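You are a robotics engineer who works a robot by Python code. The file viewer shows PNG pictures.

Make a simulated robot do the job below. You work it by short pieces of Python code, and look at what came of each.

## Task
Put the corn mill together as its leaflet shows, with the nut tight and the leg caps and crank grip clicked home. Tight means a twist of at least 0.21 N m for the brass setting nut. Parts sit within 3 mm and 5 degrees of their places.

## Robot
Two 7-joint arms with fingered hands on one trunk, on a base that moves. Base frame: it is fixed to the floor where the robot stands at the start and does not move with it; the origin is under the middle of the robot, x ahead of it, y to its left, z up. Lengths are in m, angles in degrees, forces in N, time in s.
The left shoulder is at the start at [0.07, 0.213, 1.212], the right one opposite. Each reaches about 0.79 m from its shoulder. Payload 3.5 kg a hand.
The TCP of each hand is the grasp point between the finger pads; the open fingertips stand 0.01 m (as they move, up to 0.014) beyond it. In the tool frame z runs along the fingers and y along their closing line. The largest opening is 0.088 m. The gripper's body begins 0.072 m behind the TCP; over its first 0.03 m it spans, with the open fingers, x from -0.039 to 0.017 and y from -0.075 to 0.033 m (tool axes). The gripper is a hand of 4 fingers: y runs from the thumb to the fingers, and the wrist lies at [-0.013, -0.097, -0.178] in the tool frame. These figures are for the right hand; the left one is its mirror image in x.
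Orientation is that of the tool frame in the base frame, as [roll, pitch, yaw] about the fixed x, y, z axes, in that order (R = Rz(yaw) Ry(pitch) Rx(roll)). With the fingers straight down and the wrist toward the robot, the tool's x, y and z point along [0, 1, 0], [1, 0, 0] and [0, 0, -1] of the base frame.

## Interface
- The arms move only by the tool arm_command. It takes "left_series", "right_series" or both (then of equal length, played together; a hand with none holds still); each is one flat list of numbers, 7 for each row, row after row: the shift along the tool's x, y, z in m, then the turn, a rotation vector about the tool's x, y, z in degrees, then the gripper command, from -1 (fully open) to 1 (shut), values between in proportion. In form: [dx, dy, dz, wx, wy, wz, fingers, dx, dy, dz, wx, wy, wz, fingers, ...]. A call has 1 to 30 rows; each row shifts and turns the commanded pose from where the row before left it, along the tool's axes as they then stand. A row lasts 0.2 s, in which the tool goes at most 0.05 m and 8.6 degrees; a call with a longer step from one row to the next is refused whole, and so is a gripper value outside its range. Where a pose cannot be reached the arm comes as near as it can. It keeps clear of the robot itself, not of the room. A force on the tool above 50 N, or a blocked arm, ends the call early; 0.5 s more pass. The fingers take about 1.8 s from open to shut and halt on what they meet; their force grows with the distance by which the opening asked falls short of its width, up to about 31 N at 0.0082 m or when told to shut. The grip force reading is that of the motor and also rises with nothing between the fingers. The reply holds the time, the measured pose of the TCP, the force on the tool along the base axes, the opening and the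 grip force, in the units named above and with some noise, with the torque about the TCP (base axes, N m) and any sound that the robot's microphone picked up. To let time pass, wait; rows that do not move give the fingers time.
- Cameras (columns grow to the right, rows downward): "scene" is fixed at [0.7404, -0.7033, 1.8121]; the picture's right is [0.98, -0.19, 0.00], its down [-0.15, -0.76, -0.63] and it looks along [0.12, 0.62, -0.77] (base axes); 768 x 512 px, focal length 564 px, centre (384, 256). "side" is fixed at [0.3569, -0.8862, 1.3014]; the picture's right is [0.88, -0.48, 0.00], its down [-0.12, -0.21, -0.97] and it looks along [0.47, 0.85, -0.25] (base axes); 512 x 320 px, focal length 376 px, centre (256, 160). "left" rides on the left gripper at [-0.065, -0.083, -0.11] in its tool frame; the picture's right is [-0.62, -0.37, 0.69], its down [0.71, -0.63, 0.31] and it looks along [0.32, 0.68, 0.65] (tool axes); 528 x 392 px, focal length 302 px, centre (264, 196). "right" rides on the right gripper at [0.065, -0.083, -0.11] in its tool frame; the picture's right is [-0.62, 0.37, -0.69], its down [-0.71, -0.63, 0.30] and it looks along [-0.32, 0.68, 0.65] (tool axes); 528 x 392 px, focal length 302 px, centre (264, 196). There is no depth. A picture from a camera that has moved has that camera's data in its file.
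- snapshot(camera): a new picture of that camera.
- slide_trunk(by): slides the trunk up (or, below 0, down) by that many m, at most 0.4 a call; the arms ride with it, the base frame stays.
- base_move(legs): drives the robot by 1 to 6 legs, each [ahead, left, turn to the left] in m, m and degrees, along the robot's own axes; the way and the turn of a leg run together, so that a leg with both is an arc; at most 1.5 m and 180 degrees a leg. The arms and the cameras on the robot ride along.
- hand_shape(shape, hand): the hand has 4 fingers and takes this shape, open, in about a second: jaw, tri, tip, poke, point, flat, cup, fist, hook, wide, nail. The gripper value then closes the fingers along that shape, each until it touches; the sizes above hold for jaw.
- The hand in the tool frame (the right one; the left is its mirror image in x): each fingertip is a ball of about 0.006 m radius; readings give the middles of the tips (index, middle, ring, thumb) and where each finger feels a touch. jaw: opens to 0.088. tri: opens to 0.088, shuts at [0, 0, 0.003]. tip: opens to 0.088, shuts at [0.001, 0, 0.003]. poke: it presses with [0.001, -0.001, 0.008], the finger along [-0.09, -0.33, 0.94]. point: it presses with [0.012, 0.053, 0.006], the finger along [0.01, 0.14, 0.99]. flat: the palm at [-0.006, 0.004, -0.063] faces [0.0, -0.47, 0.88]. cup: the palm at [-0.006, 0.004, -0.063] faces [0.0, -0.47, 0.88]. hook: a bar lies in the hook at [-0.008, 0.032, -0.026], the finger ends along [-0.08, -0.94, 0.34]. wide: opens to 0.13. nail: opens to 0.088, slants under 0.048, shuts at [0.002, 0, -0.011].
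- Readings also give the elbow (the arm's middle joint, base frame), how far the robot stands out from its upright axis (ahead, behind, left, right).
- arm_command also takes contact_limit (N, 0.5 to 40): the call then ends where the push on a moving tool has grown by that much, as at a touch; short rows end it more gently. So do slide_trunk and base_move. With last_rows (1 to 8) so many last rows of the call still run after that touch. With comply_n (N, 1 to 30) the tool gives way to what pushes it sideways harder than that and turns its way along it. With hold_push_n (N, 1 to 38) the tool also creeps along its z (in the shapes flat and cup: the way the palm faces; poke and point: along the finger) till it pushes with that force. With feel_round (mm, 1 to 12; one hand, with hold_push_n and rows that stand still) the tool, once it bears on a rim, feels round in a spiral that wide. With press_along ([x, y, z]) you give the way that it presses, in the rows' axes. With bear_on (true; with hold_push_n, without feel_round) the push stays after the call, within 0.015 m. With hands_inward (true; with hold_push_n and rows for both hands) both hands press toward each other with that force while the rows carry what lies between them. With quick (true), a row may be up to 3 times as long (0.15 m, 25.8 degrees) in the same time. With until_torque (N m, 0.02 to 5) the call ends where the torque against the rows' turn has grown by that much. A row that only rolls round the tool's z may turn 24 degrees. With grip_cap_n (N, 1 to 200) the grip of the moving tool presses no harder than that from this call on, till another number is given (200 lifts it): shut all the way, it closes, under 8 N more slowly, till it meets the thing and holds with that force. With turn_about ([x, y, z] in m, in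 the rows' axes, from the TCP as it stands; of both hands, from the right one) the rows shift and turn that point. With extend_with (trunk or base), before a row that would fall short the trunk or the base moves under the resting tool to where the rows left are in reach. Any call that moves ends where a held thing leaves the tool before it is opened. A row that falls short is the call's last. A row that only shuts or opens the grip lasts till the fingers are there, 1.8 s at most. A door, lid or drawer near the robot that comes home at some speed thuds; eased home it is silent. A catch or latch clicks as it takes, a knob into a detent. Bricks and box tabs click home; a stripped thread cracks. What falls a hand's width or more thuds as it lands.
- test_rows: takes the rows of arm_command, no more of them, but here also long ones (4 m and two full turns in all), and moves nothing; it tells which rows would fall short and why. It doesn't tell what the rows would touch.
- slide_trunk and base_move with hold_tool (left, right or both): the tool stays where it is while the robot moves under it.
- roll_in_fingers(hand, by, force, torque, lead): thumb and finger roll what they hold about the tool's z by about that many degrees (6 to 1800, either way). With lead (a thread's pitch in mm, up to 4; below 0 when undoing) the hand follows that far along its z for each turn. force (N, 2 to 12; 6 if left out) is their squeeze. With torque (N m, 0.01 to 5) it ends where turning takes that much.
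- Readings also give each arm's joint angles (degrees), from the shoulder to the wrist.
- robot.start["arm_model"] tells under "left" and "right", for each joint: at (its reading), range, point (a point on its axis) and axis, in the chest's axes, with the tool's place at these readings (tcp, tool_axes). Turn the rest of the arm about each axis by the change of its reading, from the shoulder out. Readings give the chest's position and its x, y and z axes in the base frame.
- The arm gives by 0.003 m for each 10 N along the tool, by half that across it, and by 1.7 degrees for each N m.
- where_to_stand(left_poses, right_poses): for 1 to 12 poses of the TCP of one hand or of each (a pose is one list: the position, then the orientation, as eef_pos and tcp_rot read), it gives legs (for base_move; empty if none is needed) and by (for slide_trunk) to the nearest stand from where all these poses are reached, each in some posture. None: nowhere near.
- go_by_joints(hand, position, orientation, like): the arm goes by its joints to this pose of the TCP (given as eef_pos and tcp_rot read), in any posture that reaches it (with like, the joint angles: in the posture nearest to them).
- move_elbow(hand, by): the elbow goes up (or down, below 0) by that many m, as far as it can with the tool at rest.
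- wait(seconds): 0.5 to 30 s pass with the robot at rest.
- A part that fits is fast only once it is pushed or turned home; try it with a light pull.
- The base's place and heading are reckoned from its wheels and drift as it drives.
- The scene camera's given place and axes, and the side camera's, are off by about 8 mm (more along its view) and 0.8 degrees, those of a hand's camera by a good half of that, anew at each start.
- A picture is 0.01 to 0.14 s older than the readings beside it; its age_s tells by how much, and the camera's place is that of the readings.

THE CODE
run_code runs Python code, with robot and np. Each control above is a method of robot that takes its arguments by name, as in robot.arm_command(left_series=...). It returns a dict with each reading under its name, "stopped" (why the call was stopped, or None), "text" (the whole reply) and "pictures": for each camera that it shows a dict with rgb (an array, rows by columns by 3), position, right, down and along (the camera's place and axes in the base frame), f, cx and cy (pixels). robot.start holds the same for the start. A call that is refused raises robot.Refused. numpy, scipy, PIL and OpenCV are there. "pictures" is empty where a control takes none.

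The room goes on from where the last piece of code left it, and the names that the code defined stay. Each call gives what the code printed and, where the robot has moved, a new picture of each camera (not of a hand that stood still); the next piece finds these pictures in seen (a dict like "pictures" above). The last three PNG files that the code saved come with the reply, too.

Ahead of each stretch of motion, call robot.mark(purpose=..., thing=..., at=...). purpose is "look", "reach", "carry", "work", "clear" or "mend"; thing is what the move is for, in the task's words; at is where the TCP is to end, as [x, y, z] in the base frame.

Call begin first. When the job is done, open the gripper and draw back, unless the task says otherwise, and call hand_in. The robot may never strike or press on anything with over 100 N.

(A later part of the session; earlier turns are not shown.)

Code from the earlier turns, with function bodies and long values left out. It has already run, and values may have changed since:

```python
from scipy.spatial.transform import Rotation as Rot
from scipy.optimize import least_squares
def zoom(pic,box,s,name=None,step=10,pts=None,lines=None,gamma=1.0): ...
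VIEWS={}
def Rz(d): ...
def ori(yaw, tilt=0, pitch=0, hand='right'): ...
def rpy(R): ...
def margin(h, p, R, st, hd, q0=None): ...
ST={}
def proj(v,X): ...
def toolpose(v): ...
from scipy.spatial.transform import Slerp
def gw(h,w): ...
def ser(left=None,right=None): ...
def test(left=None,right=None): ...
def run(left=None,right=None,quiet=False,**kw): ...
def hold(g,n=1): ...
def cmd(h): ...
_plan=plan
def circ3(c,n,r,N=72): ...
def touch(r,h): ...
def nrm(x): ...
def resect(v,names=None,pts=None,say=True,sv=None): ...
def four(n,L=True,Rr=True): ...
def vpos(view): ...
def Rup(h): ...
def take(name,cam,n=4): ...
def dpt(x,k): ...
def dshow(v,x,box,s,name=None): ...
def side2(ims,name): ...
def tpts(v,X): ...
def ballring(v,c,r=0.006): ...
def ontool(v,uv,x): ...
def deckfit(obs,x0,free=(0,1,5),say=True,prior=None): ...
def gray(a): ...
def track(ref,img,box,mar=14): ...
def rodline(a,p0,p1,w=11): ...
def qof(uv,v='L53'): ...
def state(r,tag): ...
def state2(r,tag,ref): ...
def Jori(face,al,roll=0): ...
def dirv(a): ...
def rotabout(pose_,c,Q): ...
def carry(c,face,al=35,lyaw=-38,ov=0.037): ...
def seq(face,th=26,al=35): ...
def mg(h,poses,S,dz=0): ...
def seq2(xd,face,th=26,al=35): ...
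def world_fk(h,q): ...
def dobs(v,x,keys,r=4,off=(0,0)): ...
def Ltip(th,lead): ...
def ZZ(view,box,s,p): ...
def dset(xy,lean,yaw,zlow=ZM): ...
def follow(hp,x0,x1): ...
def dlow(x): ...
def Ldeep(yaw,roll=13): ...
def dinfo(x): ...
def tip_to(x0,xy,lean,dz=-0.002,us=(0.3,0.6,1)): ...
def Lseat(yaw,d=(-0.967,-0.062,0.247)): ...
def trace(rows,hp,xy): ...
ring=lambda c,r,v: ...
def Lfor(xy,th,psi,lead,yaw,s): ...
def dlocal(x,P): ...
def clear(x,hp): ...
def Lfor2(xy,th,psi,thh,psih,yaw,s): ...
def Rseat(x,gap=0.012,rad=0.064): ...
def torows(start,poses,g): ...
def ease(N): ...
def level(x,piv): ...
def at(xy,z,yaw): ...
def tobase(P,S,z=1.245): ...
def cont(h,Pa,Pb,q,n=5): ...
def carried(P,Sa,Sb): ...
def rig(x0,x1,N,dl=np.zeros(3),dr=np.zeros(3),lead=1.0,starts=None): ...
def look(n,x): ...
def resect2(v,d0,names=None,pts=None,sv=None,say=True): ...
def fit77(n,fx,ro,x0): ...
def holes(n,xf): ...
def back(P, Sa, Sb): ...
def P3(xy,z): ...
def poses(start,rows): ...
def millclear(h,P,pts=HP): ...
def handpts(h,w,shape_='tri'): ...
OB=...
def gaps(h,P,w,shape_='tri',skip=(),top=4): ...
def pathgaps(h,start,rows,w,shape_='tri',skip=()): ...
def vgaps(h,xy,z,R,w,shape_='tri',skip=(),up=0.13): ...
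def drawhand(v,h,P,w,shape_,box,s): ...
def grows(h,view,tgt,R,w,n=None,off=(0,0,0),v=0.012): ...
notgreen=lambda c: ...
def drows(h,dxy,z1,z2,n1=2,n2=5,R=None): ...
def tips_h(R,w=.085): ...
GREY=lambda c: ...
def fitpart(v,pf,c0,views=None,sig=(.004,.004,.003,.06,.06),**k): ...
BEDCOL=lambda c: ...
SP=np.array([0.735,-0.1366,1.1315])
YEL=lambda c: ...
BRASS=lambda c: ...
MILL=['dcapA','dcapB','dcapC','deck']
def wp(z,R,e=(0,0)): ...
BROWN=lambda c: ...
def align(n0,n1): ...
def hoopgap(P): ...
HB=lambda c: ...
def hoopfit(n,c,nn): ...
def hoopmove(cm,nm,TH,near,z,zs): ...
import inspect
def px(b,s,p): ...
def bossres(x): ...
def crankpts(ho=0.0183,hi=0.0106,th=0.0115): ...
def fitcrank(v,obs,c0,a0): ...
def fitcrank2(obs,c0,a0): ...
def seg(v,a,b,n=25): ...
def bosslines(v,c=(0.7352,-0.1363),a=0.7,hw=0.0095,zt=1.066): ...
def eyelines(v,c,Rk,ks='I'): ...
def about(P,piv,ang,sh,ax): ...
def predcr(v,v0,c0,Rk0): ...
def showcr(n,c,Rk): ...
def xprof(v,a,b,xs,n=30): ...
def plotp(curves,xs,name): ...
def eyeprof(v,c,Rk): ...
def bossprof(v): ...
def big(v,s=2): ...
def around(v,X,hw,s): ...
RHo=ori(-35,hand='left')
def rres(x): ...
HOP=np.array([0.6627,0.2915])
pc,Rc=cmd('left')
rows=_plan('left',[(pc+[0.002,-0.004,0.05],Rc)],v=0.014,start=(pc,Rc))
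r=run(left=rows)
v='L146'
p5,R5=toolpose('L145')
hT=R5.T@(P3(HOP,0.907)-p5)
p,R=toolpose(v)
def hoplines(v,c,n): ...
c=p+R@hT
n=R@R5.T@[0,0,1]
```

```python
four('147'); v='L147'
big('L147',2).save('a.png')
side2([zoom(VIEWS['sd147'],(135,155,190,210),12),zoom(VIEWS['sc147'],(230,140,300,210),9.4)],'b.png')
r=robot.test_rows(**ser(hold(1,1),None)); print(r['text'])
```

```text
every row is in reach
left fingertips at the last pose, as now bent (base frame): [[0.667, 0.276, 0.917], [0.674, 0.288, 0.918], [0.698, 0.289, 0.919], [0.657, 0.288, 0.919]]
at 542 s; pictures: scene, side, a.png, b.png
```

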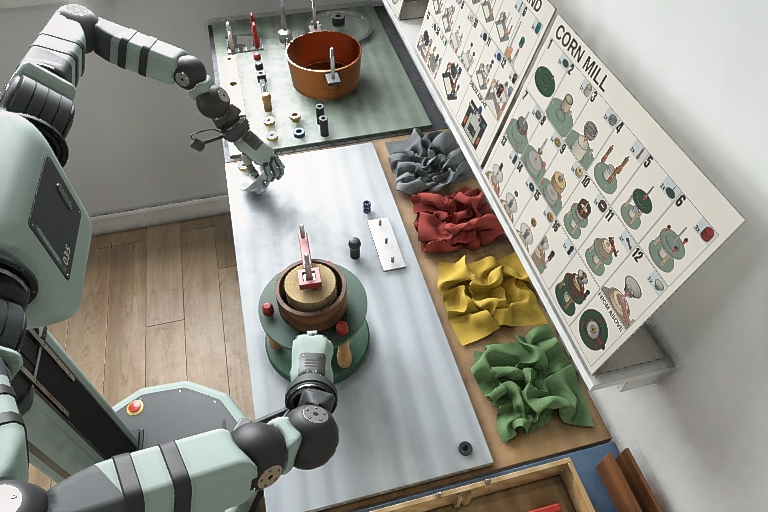

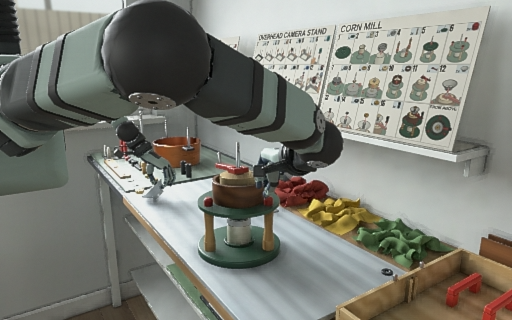

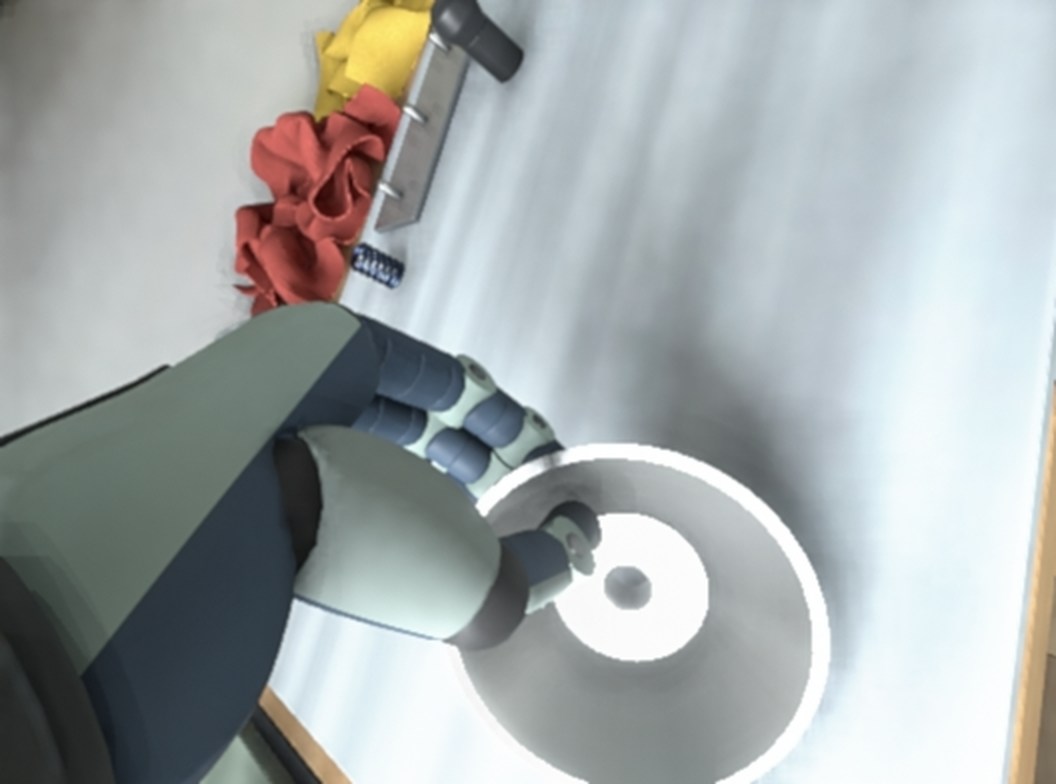

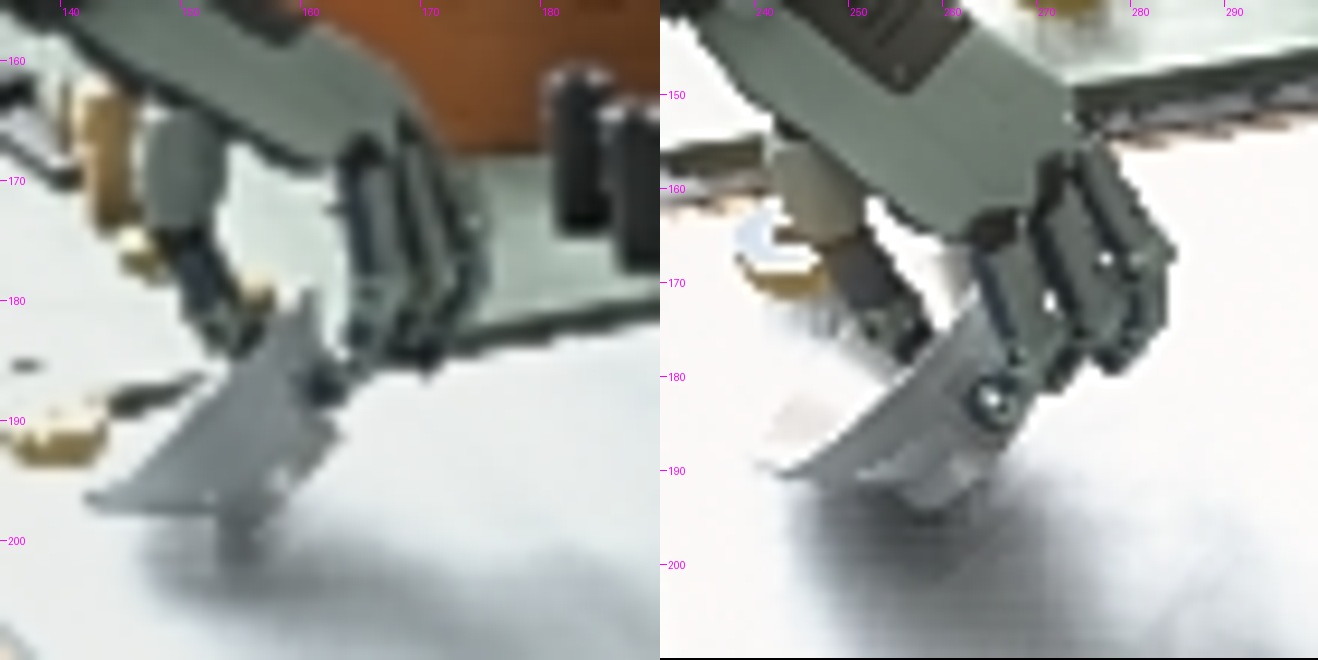

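```python
def fithop(obs,c0,n0,say=True,sigc=0.05):
    # obs: list of (view, ring, points); rings: (depth below rim, radius)
    def res(x):
        n=nrm(x[3:5]); o=[]
        for v,(d,r_),P_ in obs:
            Q=proj(v,circ3(x[:3]-d*n,n,r_,720)); T=np.roll(Q,-1,0)-np.roll(Q,1,0); T/=np.linalg.norm(T,axis=1)[:,None]
            for p in P_:
                j=np.linalg.norm(Q-p,axis=1).argmin(); o.append((p-Q[j])[0]*T[j,1]-(p-Q[j])[1]*T[j,0])
        return np.r_[np.array(o)/0.5,(x[:3]-c0)/sigc]
    s=least_squares(res,np.r_[c0,n0[0]/n0[2],n0[1]/n0[2]],x_scale=[.001]*3+[.01]*2,diff_step=1e-4); x=s.x; n=nrm(x[3:5])
    if say: print('rim',x[:3],'n',n,'tilt',np.degrees(np.arccos(n[2])),'dir',np.degrees(np.arctan2(n[1],n[0])),np.round(s.fun,1))
    return x[:3],n
RIM=(0.0,0.0438); HUB=(0.022,0.0205); HOLE=(0.022,0.0062)
o=[('L147',RIM,[np.array(p)/2 for p in [(620,443),(720,470),(800,545),(831,640),(810,725),(755,780),(520,472),(452,660),(490,735)]]),
   ('L147',HUB,[np.array(p)/2 for p in [(630,513),(690,545),(709,595),(690,640),(635,661),(575,630)]]),
   ('L147',HOLE,[np.array(p)/2 for p in [(627,564),(652,588),(629,611),(603,587)]])]
ch,nh=fithop(o,np.array([0.645,0.30,0.91]),np.array([-0.55,0.4,0.7]))
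F=circ3(ch-0.036*nh,nh,0.0205); print('lowest foot',F[F[:,2].argmin()]); Rr_=circ3(ch,nh,0.0438); print('rim low/high',Rr_[Rr_[:,2].argmin()],Rr_[Rr_[:,2].argmax()])
side2([zoom(VIEWS['sd147'],(135,155,190,210),12,lines=hoplines('sd147',ch,nh)),zoom(VIEWS['sc147'],(230,140,300,210),9.4,lines=hoplines('sc147',ch,nh))],'b.png')
p,R=toolpose('L147'); print(p,R.T@(ch-p),R.T@nh)
```

```text
rim [0.6411 0.3067 0.9127] n [-0.5893  0.325   0.7396] tilt 42.298666937485024 dir 151.12785508643404 [-1.2 -0.4  1.1  0.1 -0.8 -0.5  1.9  2.  -2.9 -0.5  1.   0.4  0.2 -0.   3.3 -1.8  0.3 -0.6 -1.8 -0.1  0.1  0.1]
lowest foot [0.6487 0.3016 0.8723]
rim low/high [0.612  0.3208 0.8832] [0.6703 0.2925 0.9421]
[0.6637 0.2856 0.9185] [ 0.0043 -0.0305  0.0059] [-0.0714 -0.6708 -0.7382]
at 542 s; pictures: b.png
```

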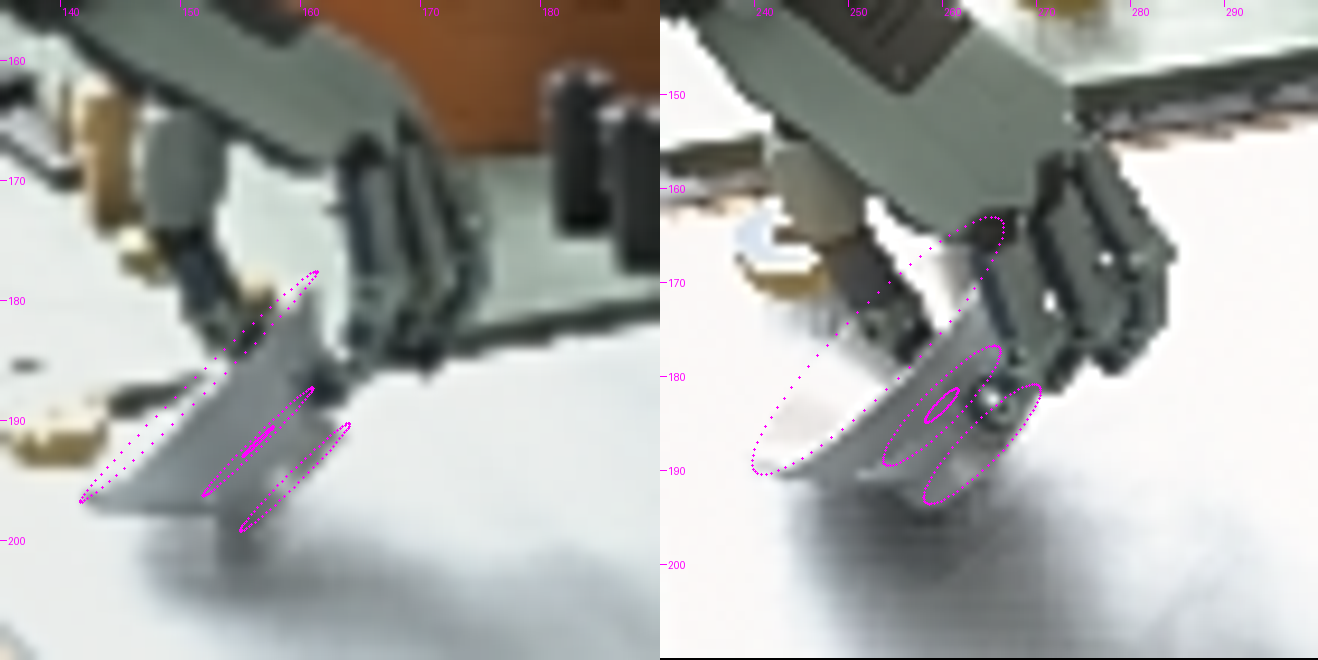

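```python
hT=R.T@(ch-p); nT=R.T@nh
Rlev=align(nh,np.array([0,0,1.]))@R; print(rpy(Rlev))
q0=np.array(ST['left_joint angles']); stw=np.array(ST['chest position']); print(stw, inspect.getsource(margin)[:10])
print([ (k,globals()[k]) for k in ('stw','hd') if k in globals()])
CH=np.array([0.262,-0.068,1.246])
def mg(h,p,R,q0=None):
    return margin(h,p,R,CH,0.1,q0)
print(mg('left',p,R,q0))
for dy in (-60,-30,0,30,60,90,120,150):
    Rr=Rz(dy)@Rlev; o=[]
    for cz in (P3([0.655,0.29],0.93),P3(SP[:2],1.178),P3(SP[:2],1.102)):
        m,q=mg('left',cz-Rr@hT,Rr,q0); o.append((round(m),np.round(q).astype(int).tolist()))
    print(dy,o)
print('new grip')
for yaw in (-90,-60,-45,-30,0):
    Rr=ori(yaw,0,40,hand='left'); o=[]
    for cz in (P3([0.665,0.29],0.907),P3(SP[:2],1.178),P3(SP[:2],1.102)):
        m,q=mg('left',cz-P3(0.034*dirv(yaw)[:2],0.009),Rr,q0); o.append((round(m),np.round(q).astype(int).tolist()))
    print(yaw,o)
```

```text
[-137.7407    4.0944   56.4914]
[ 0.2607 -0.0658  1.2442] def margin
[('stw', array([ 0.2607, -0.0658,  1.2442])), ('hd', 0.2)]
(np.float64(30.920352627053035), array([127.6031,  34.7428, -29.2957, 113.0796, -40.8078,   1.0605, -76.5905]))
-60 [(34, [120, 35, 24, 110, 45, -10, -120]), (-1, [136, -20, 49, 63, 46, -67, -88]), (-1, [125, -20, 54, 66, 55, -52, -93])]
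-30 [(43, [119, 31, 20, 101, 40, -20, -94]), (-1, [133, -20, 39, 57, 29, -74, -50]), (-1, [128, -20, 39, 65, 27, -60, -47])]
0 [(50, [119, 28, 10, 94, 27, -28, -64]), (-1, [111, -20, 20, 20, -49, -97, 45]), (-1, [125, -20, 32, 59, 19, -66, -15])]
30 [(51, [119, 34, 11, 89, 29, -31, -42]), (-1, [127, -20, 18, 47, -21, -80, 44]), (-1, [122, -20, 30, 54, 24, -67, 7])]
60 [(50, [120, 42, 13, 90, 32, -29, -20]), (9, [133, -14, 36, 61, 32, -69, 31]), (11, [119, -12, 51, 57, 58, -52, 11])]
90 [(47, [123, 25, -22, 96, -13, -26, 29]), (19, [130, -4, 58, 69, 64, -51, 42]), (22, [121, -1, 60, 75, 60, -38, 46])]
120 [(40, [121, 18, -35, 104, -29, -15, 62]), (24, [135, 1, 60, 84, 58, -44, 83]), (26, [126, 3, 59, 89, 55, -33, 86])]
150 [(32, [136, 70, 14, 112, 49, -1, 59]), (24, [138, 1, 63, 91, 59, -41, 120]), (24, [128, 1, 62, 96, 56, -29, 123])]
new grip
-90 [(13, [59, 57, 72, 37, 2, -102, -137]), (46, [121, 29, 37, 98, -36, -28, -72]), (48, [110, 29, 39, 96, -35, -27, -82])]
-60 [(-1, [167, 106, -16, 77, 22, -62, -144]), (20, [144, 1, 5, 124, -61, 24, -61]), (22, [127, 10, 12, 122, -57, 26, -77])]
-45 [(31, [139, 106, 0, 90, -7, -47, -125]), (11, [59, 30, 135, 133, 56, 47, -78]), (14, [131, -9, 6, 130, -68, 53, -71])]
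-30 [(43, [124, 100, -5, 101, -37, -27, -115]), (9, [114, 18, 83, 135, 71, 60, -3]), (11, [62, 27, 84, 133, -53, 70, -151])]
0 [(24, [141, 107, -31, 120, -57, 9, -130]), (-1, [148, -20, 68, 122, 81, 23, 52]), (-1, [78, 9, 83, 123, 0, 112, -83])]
at 542 s; pictures: none, as the robot has not moved
```

```python
pc,Rc=cmd('left'); off=p-pc; print(off)
foot=F[F[:,2].argmin()]-off; dR=Rz(10)@align(nh,np.array([0,0,1.]))
sl_=Slerp([0,1],Rot.from_matrix([np.eye(3),dR])); way=[]
for u in (0.25,0.5,0.75,1):
    D=sl_(u).as_matrix(); way.append((foot+D@(pc-foot)+[0,0,0.006+0.02*u],D@Rc))
rowsL=_plan('left',way,v=0.012,wv=5,start=(pc,Rc)); test(rowsL); print(len(rowsL))
robot.mark(purpose='mend',thing='hopper',at=[float(x) for x in way[-1][0]])
r=run(left=rowsL); touch(r,'left')
four('148'); v='L148'; p,R=toolpose(v); c=p+R@hT; n=R@nT; print(c,n)
zoom(VIEWS[v],(180,160,460,392),3.5,'a.png',lines=hoplines(v,c,n))
side2([zoom(VIEWS['sd148'],(135,155,190,210),12,lines=hoplines('sd148',c,n)),zoom(VIEWS['R148'],(145,45,215,115),9.4,lines=hoplines('R148',c,n))],'b.png')
```

```text
[ 0.0073 -0.0043 -0.0024]
TEST every row is in reach
left fingertips at the last pose, as now bent (base frame): [[0.692, 0.273, 0.912], [0.697, 0.286, 0.912], [0.716, 0.292, 0.899], [0.685, 0.281, 0.923]]
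11
t 544.9 stopped None
  > left joints allow a turn about the tool's z of: [90.0, -120.0]
  left [0.6893, 0.2799, 0.9177] [-137.9, 4.2, 66.4] F [0.7, 0.4, -0.9] T [-0.05, -0.05, -0.01] w 0.0038 g 11.0 q [113.7, 39.4, 29.8, 86.8, 49.5, -25.9, -69.4] el [0.5544, 0.3213, 1.3164]
   cam-tcp [0.688  0.2798 0.9172] [-137.85    4.27   66.41]
[[-0.0031, 0.0048, 0.0021], [0.0093, 0.0022, 0.0031], [0.0232, 0.0164, -0.0006], [-0.0006, -0.0057, 0.0019]] ['left_touch: [[-0.0036, 0.0007, 0.0032], [0.0065, -0.0007, 0.0061], -, [0.0006, -0.0017, 0.0006]]']
[0.6658 0.2954 0.9329] [-0.0005  0.0036  1.    ]
at 545 s; pictures: scene, left, side, a.png, b.png
```

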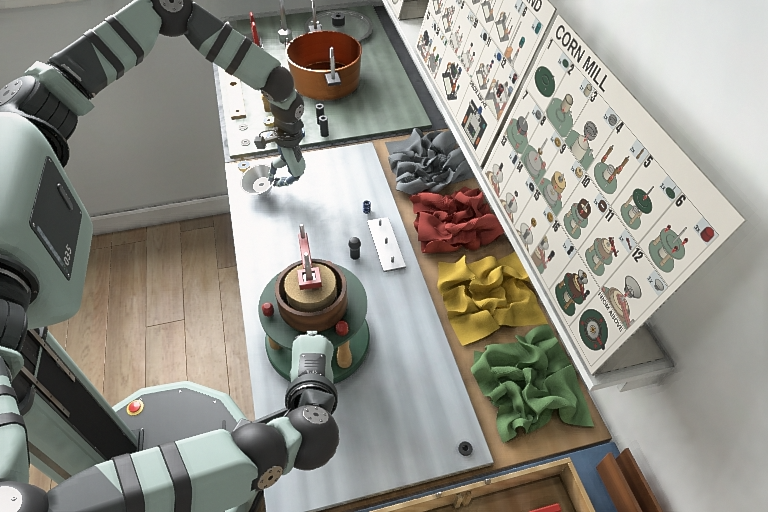

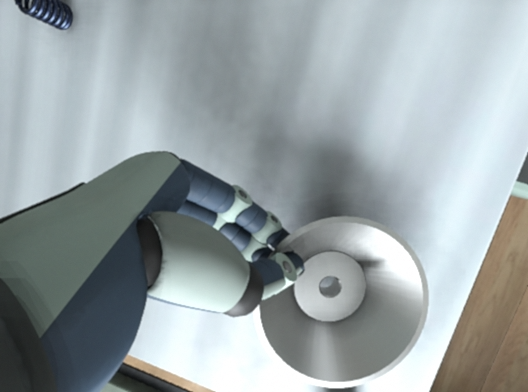

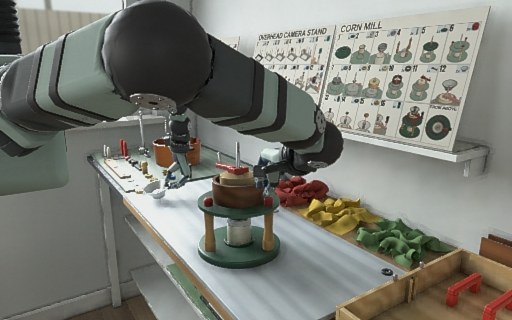

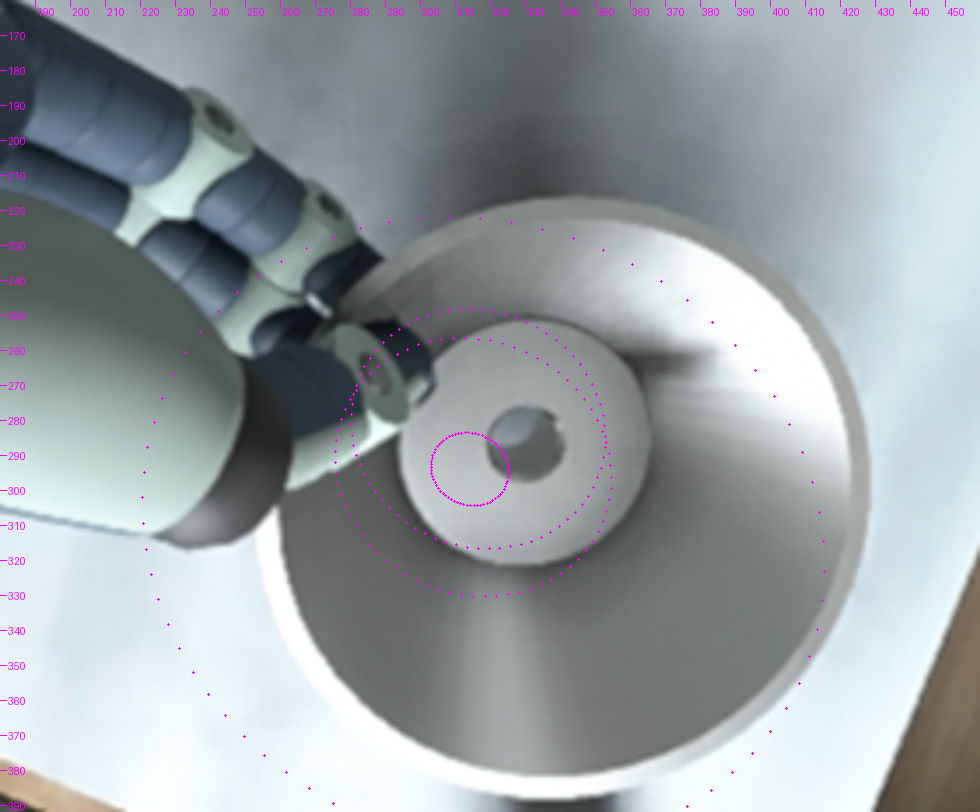

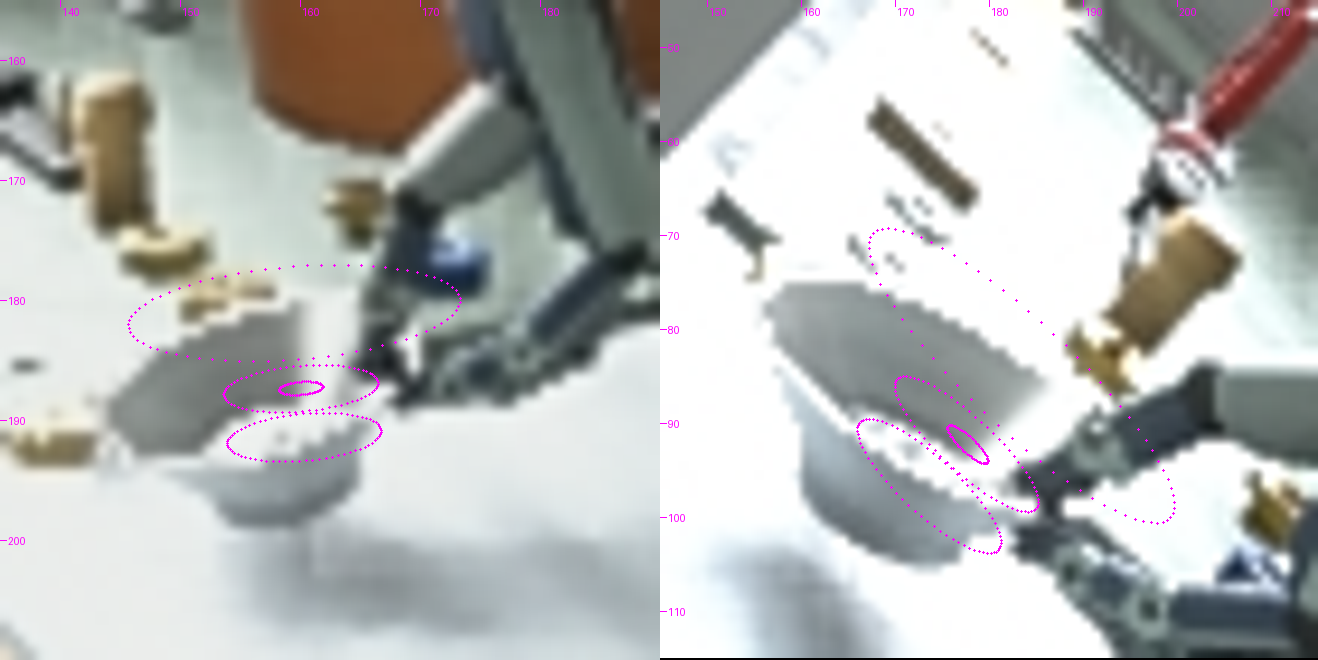

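```python
o=[('L148',RIM,[px((180,160),3.5,p) for p in [(580,196),(720,232),(830,340),(871,490),(835,650),(720,760),(550,800),(380,745),(275,610),(256,525),(420,240)]]),
   ('L148',HUB,[px((180,160),3.5,p) for p in [(525,318),(615,358),(650,440),(615,530),(525,566),(435,530),(399,450)]]),
   ('L148',HOLE,[px((180,160),3.5,p) for p in [(526,405),(565,443),(526,482),(487,443)]])]
ch,nh=fithop(o,np.array([0.65,0.295,0.915]),np.array([-0.3,0.0,0.9]))
F=circ3(ch-0.036*nh,nh,0.0205); print('lowest foot',F[F[:,2].argmin()]); Rr_=circ3(ch,nh,0.0438); print('rim low/high',Rr_[Rr_[:,2].argmin()],Rr_[Rr_[:,2].argmax()])
side2([zoom(VIEWS['sd148'],(135,155,190,210),12,lines=hoplines('sd148',ch,nh)),zoom(VIEWS['R148'],(145,45,215,115),9.4,lines=hoplines('R148',ch,nh))],'b.png')
p,R=toolpose('L148'); print(p,R.T@(ch-p),R.T@nh)
d=p+R@[0,-0.001,0.003]-ch; print('pinch depth',d@nh,'radius',np.linalg.norm(d-(d@nh)*nh))
r=robot.wait(seconds=0.5) if 0 else None
take('L149','left'); big('L149',1.5).save('a.png')
```

```text
rim [0.6525 0.2913 0.9188] n [-0.2196 -0.1322  0.9666] tilt 14.850382209352707 dir -148.95738438228577 [-0.2 -0.3  1.3  1.4 -4.1 -2.8  0.4  1.   1.   0.4  2.  -1.8  1.9  1.9  0.5  1.5  0.8 -1.1 -2.   0.4  0.7 -1.5  0.  -0.1  0.1]
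lowest foot [0.6434 0.2859 0.8787]
rim low/high [0.6161 0.2696 0.9076] [0.6888 0.313  0.93  ]
[0.688  0.2798 0.9172] [-0.0037 -0.0285  0.024 ] [-0.2804 -0.7464 -0.6035]
pinch depth -0.008888344471628097 radius 0.03360006514985512
at 545 s; pictures: b.png, a.png
```

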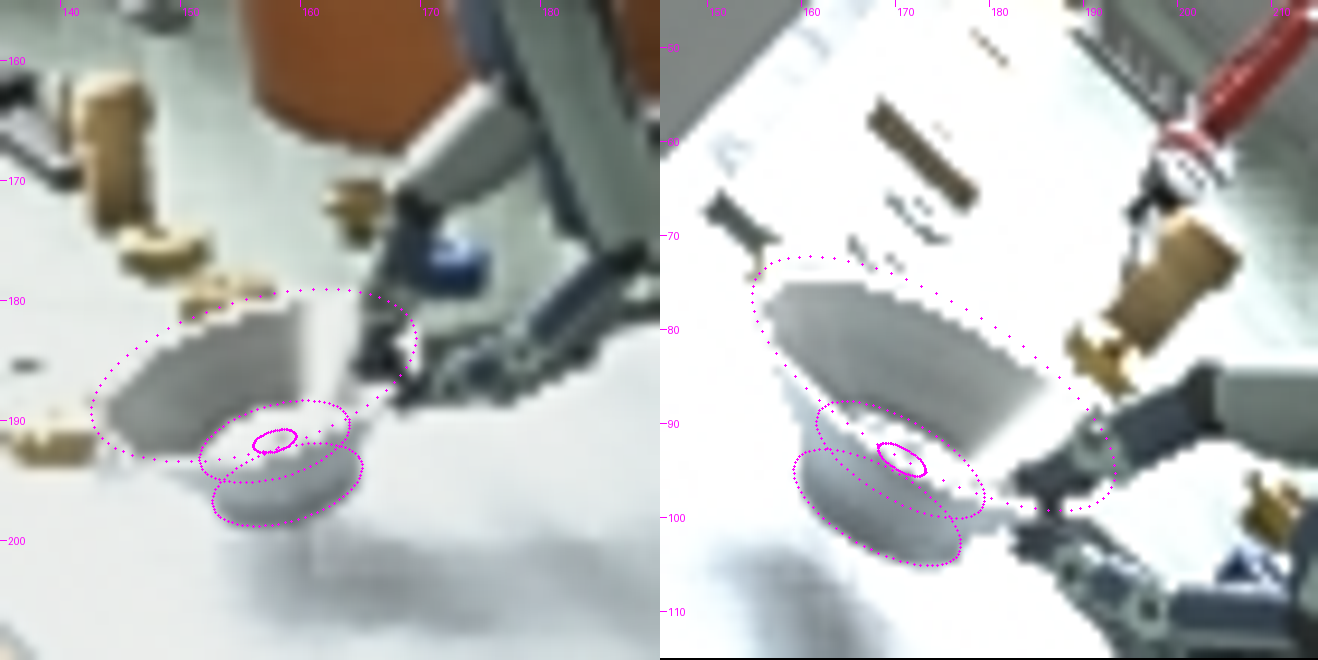

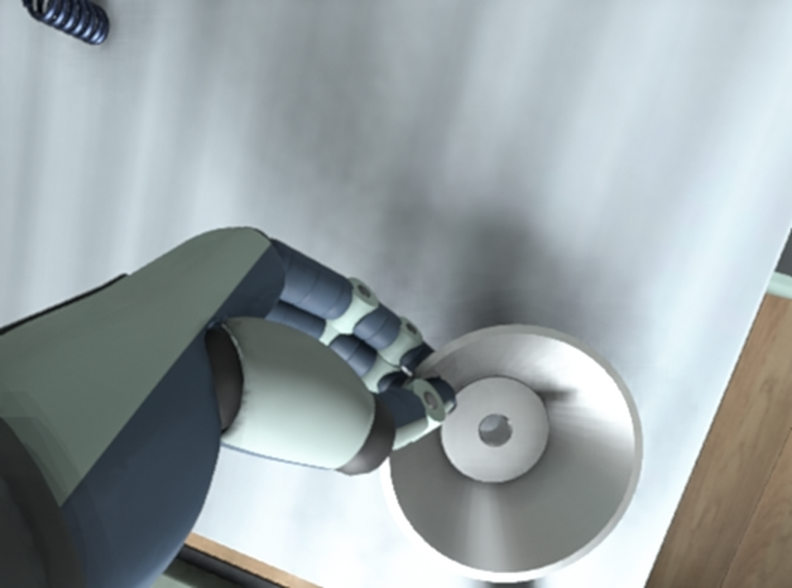

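```python
hT=R.T@(ch-p); nT=R.T@nh
Rlev=align(nh,np.array([0,0,1.]))@R; print(rpy(Rlev)); q0=np.array(ST['left_joint angles'])
for dy in (20,40,50,60,70,80,100,120,140):
    Rr=Rz(dy)@Rlev; o=[]
    for cz in (P3(SP[:2],1.178),P3(SP[:2],1.102)):
        m,q=mg('left',cz-Rr@hT,Rr,q0); o.append((round(m),np.round(q).astype(int).tolist()))
    d=-Rr@hT
    print(dy,round(np.degrees(np.arctan2(d[1],d[0]))),o,gaps('left',(cz-Rr@hT,Rr),0.006,'jaw'))
```

```text
[-128.9579   16.2856   68.0056]
20 1 [(10, [116, -13, 28, 35, -22, -89, 43]), (10, [113, -13, 24, 43, -13, -78, 31])] [(17, 'run'), (18, 'spindle'), (25, 'runboss'), (28, 'hoop')]
40 21 [(19, [127, -4, 39, 60, 20, -70, 25]), (20, [117, -3, 49, 59, 40, -59, 9])] [(17, 'run'), (18, 'spindle'), (25, 'runboss'), (28, 'hoop')]
50 31 [(24, [126, 1, 53, 64, 45, -60, 18]), (27, [114, 4, 62, 65, 54, -46, 10])] [(17, 'run'), (18, 'spindle'), (24, 'carm1'), (25, 'runboss')]
60 41 [(30, [125, 7, 61, 72, 52, -50, 25]), (32, [117, 9, 60, 77, 47, -40, 26])] [(17, 'carm1'), (17, 'run'), (18, 'spindle'), (25, 'runboss')]
70 51 [(34, [129, 11, 59, 82, 45, -44, 42]), (36, [118, 13, 62, 85, 47, -32, 39])] [(11, 'carm1'), (17, 'run'), (18, 'spindle'), (25, 'carm2')]
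80 61 [(37, [131, 14, 60, 89, 45, -38, 54]), (37, [123, 14, 58, 93, 41, -27, 54])] [(6, 'carm1'), (13, 'carm2'), (15, 'cpin'), (17, 'run')]
100 81 [(35, [135, 16, 61, 101, 46, -28, 80]), (38, [127, 15, 58, 104, 43, -16, 80])] [(-4, 'cpin'), (5, 'carm1'), (6, 'carm2'), (17, 'run')]
120 101 [(30, [140, 12, 62, 108, 49, -23, 107]), (33, [131, 11, 59, 111, 46, -10, 108])] [(6, 'cpin'), (10, 'carm1'), (14, 'carm2'), (17, 'run')]
140 121 [(26, [144, 5, 64, 109, 52, -23, 132]), (27, [130, 5, 66, 112, 57, -8, 133])] [(17, 'run'), (18, 'carm1'), (18, 'spindle'), (25, 'runboss')]
at 545 s; pictures: none, as the robot has not moved
```

```python
pc,Rc=cmd('left'); off=p-pc; print(off)
R1=Rz(10)@Rlev; p1=np.array([0.662,0.285,0.955])-R1@hT-off
rowsL=_plan('left',[(p1,R1)],v=0.012,wv=4,start=(pc,Rc)); print(len(rowsL),p1)
robot.mark(purpose='carry',thing='hopper',at=[0.762,-0.117,1.17])
r=run(left=rowsL); touch(r,'left')
four('150'); v='L150'; p,R=toolpose(v); c=p+R@hT; n=R@nT; print(c,n)
zoom(VIEWS[v],(180,160,460,392),3.5,'a.png',lines=hoplines(v,c,n))
side2([zoom(VIEWS['sd150'],(135,150,190,205),12,lines=hoplines('sd150',c,n)),zoom(VIEWS['R150'],(155,40,225,110),9.4,lines=hoplines('R150',c,n))],'b.png')
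```

```text
[-0.0007 -0.0001 -0.0015]
7 [0.6988 0.279  0.9487]
t 547.2 stopped None
  > left joints allow a turn about the tool's z of: [30.0, -90.0]
  left [0.6995, 0.2797, 0.9461] [-129.1, 16.0, 77.9] F [0.5, -0.2, -0.8] T [-0.02, -0.05, -0.01] w 0.0027 g 12.2 q [108.4, 33.0, 26.9, 66.0, 53.7, -53.6, -72.2] el [0.5769, 0.2954, 1.3003]
   cam-tcp [0.698  0.2798 0.9465] [-128.83   16.03   77.9 ]
[[-0.0031, 0.0048, 0.0021], [0.0093, 0.0022, 0.0031], [0.0233, 0.015, -0.0017], [-0.0006, -0.0057, 0.0019]] ['left_touch: [[-0.0046, 0.0011, 0.0031], [0.0058, -0.0013, 0.0062], -, [0.0002, -0.0022, 0.0008]]']
[0.6619 0.2859 0.9544] [ 0.0011 -0.0047  1.    ]
at 547 s; pictures: scene, left, side, a.png, b.png
```

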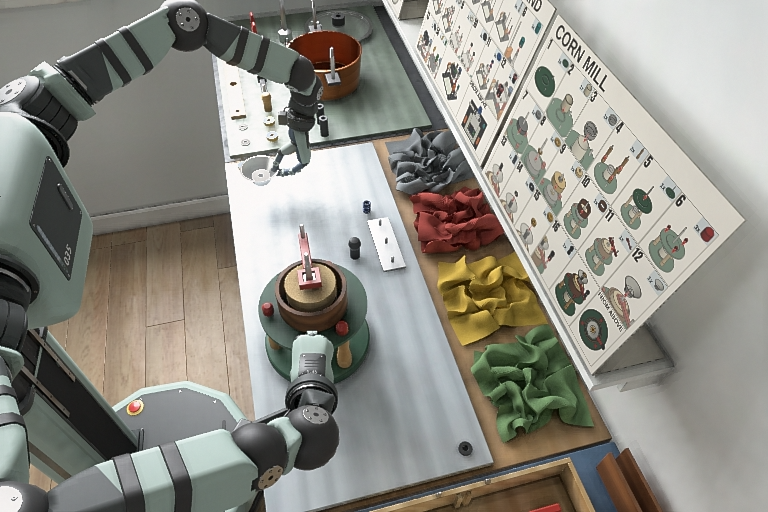

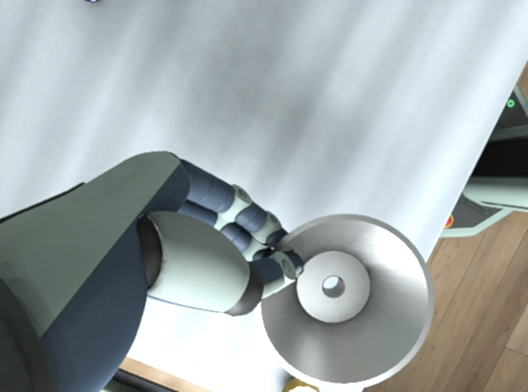

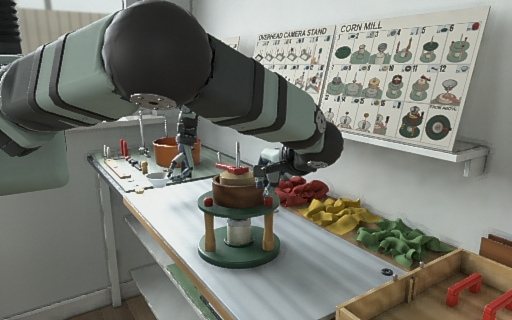

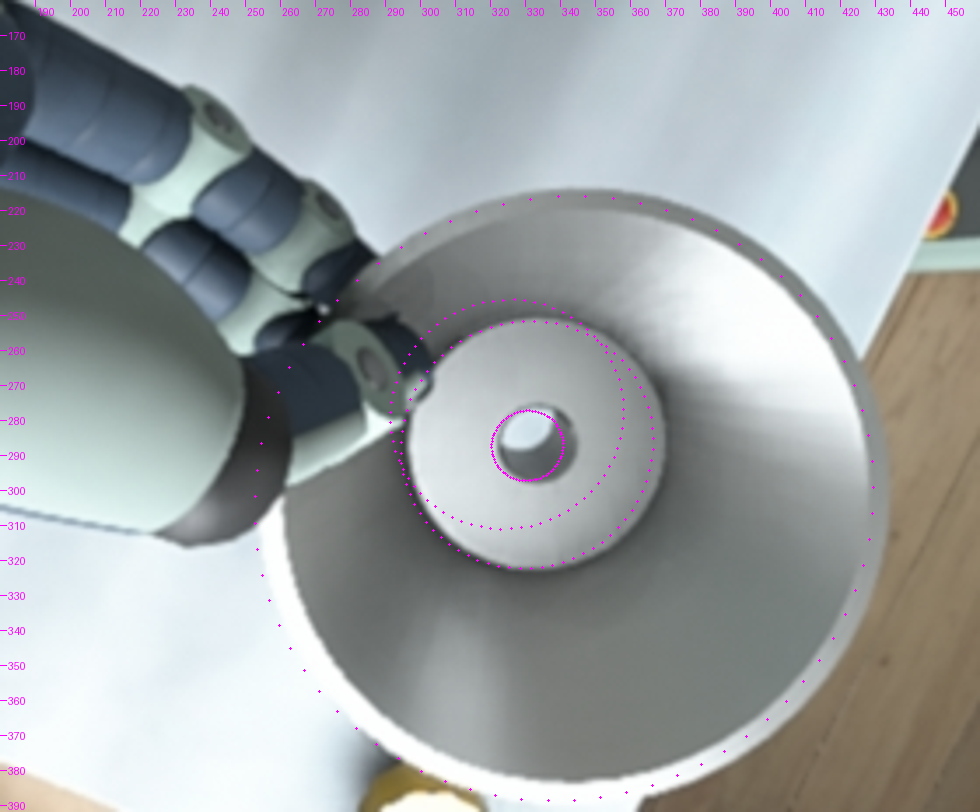

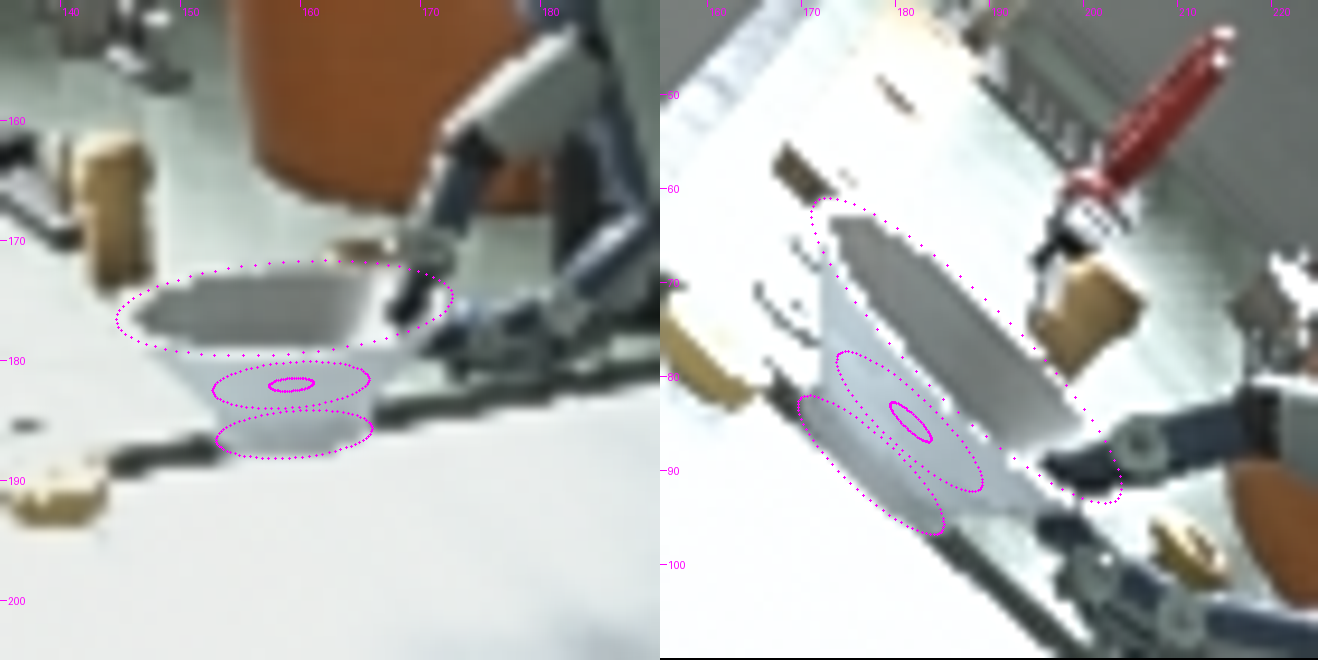

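```python
o=[('L150',RIM,[px((180,160),3.5,p) for p in [(590,188),(730,222),(845,330),(890,490),(855,640),(740,758),(385,745),(285,620),(261,525),(420,236)]]),
   ('L150',HUB,[px((180,160),3.5,p) for p in [(537,317),(630,358),(665,442),(628,532),(537,569),(447,532),(408,450)]]),
   ('L150',HOLE,[px((180,160),3.5,p) for p in [(537,403),(577,443),(537,483),(497,443)]])]
ch,nh=fithop(o,c,n); hT=R.T@(ch-p); nT=R.T@nh; print(hT,nT)
Rlev=align(nh,np.array([0,0,1.]))@R
pc,Rc=cmd('left'); Rf=Rz(45)@Rlev
def hp_(c,Rr): return (np.array(c)-Rr@hT,Rr)
way=[hp_([0.685,0.20,1.05],Rz(12)@Rlev),hp_([0.72,0.02,1.18],Rz(32)@Rlev),hp_([0.7353,-0.1366,1.1315+0.036+0.009],Rf)]
rowsL=_plan('left',way,v=0.024,wv=4,start=(pc,Rc)); test(rowsL); print(len(rowsL),pathgaps('left',(pc,Rc),rowsL,0.006,'jaw'))
for P in poses((pc,Rc),rowsL)[8:]: print(P[0]+P[1]@(hT-0.036*nT), end=' ')
```

```text
rim [0.6618 0.2843 0.9567] n [ 0.0139 -0.0105  0.9998] tilt 0.9984632514866069 dir -36.975465807571105 [-0.1 -0.7  0.4  0.8 -1.8 -0.9  1.   0.5 -0.5  1.5 -0.3  1.7  0.6 -0.4  0.3  1.1 -0.9 -1.9 -0.1 -0.3 -1.3 -0.  -0.   0. ]
[-0.0059 -0.0297  0.0227] [-0.2832 -0.7371 -0.6136]
TEST every row is in reach
left fingertips at the last pose, as now bent (base frame): [[0.768, -0.117, 1.163], [0.759, -0.108, 1.16], [0.762, -0.092, 1.149], [0.76, -0.116, 1.17]]
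23 [(37, 'spindle', 22), (55, 'cpin', 19), (63, 'mat', 0), (81, 'carm1', 20), (82, 'carm2', 19)]
[0.6963 0.15   1.0636] [0.7004 0.1315 1.082 ] [0.7043 0.1125 1.0995] [0.7082 0.093  1.1151] [0.7119 0.0731 1.1282] [0.7153 0.0527 1.1378] [0.7184 0.0317 1.1432] [0.7212 0.0103 1.144 ] [ 0.7239 -0.0119  1.144 ] [ 0.7264 -0.035   1.1438] [ 0.7289 -0.0588  1.1435] [ 0.7311 -0.0833  1.1429] [ 0.7332 -0.1084  1.142 ] [ 0.7347 -0.1276  1.141 ] [ 0.7353 -0.1366  1.1405]
at 547 s; pictures: scene, side
```

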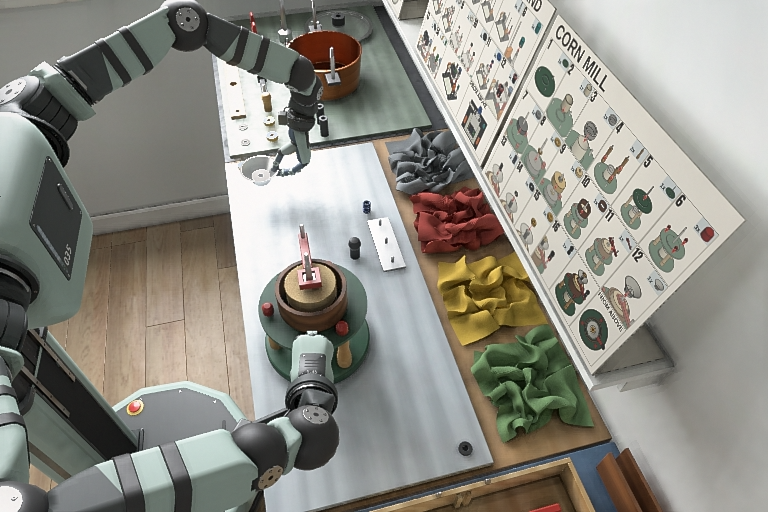

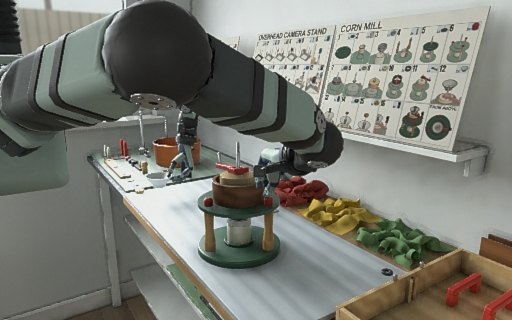

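```python
way=[hp_([0.685,0.20,1.05],Rz(12)@Rlev),hp_([0.72,0.02,1.184],Rz(32)@Rlev),hp_([0.7353,-0.1366,1.1315+0.036+0.013],Rf)]
rowsL=_plan('left',way,v=0.024,wv=4,start=(pc,Rc))
robot.mark(purpose='carry',thing='hopper',at=[float(x) for x in way[-1][0]])
r=run(left=rowsL); touch(r,'left')
four('151'); v='L151'; resect(v,MILL); resect('R151',MILL); R=toolpose(v)[1]; p=vpos(v); c=p+R@hT; n=R@nT; print(c,n)
def showhop(k,c,n):
    zoom(VIEWS['L'+k],(180,160,460,392),3.5,'a.png',lines=hoplines('L'+k,c,n),pts=[proj('L'+k,SP)])
    side2([zoom(VIEWS['sc'+k],(270,205,345,290),8,lines=hoplines('sc'+k,c,n),pts=[proj('sc'+k,SP)]),zoom(VIEWS['R'+k],(260,20,400,160),5,lines=hoplines('R'+k,c,n),pts=[proj('R'+k,SP)])],'b.png')
showhop('151',c,n)
```

```text
t 553.0 stopped None
  > left joints allow a turn about the tool's z of: [130.0, -20.0]
  left [0.7634, -0.1138, 1.1702] [-129.9, 16.4, 122.8] F [0.3, -0.3, -1.2] T [0.04, 0.03, 0.0] w 0.0021 g 12.3 q [121.5, 5.4, 68.7, 65.0, 65.5, -47.7, 10.5] el [0.5869, 0.1477, 1.3894]
   cam-tcp [ 0.7639 -0.1136  1.1695] [-129.73   16.31  122.77]
[[-0.0055, 0.0047, 0.0026], [0.0093, 0.0022, 0.0031], [0.0233, 0.015, -0.0017], [-0.0006, -0.0057, 0.0019]] ['left_touch: [[-0.0055, 0.0018, 0.003], [0.007, -0.002, 0.0053], -, [-0.0005, -0.0018, 0.0001]]']
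L151 dv [-1.2 -0.6 -0.7] [-0.05  0.1   0.05] {'dcapC': (45, 0.83), 'deck': (94, 0.16)}
R151 dv [ 0.2 -0.7 -0.9] [-0.06 -0.   -0.03] {'dcapC': (30, 0.21), 'deck': (65, 0.16)}
[ 0.7338 -0.1368  1.1785] [ 0.0021 -0.0017  1.    ]
at 553 s; pictures: scene, left, side, a.png, b.png
```

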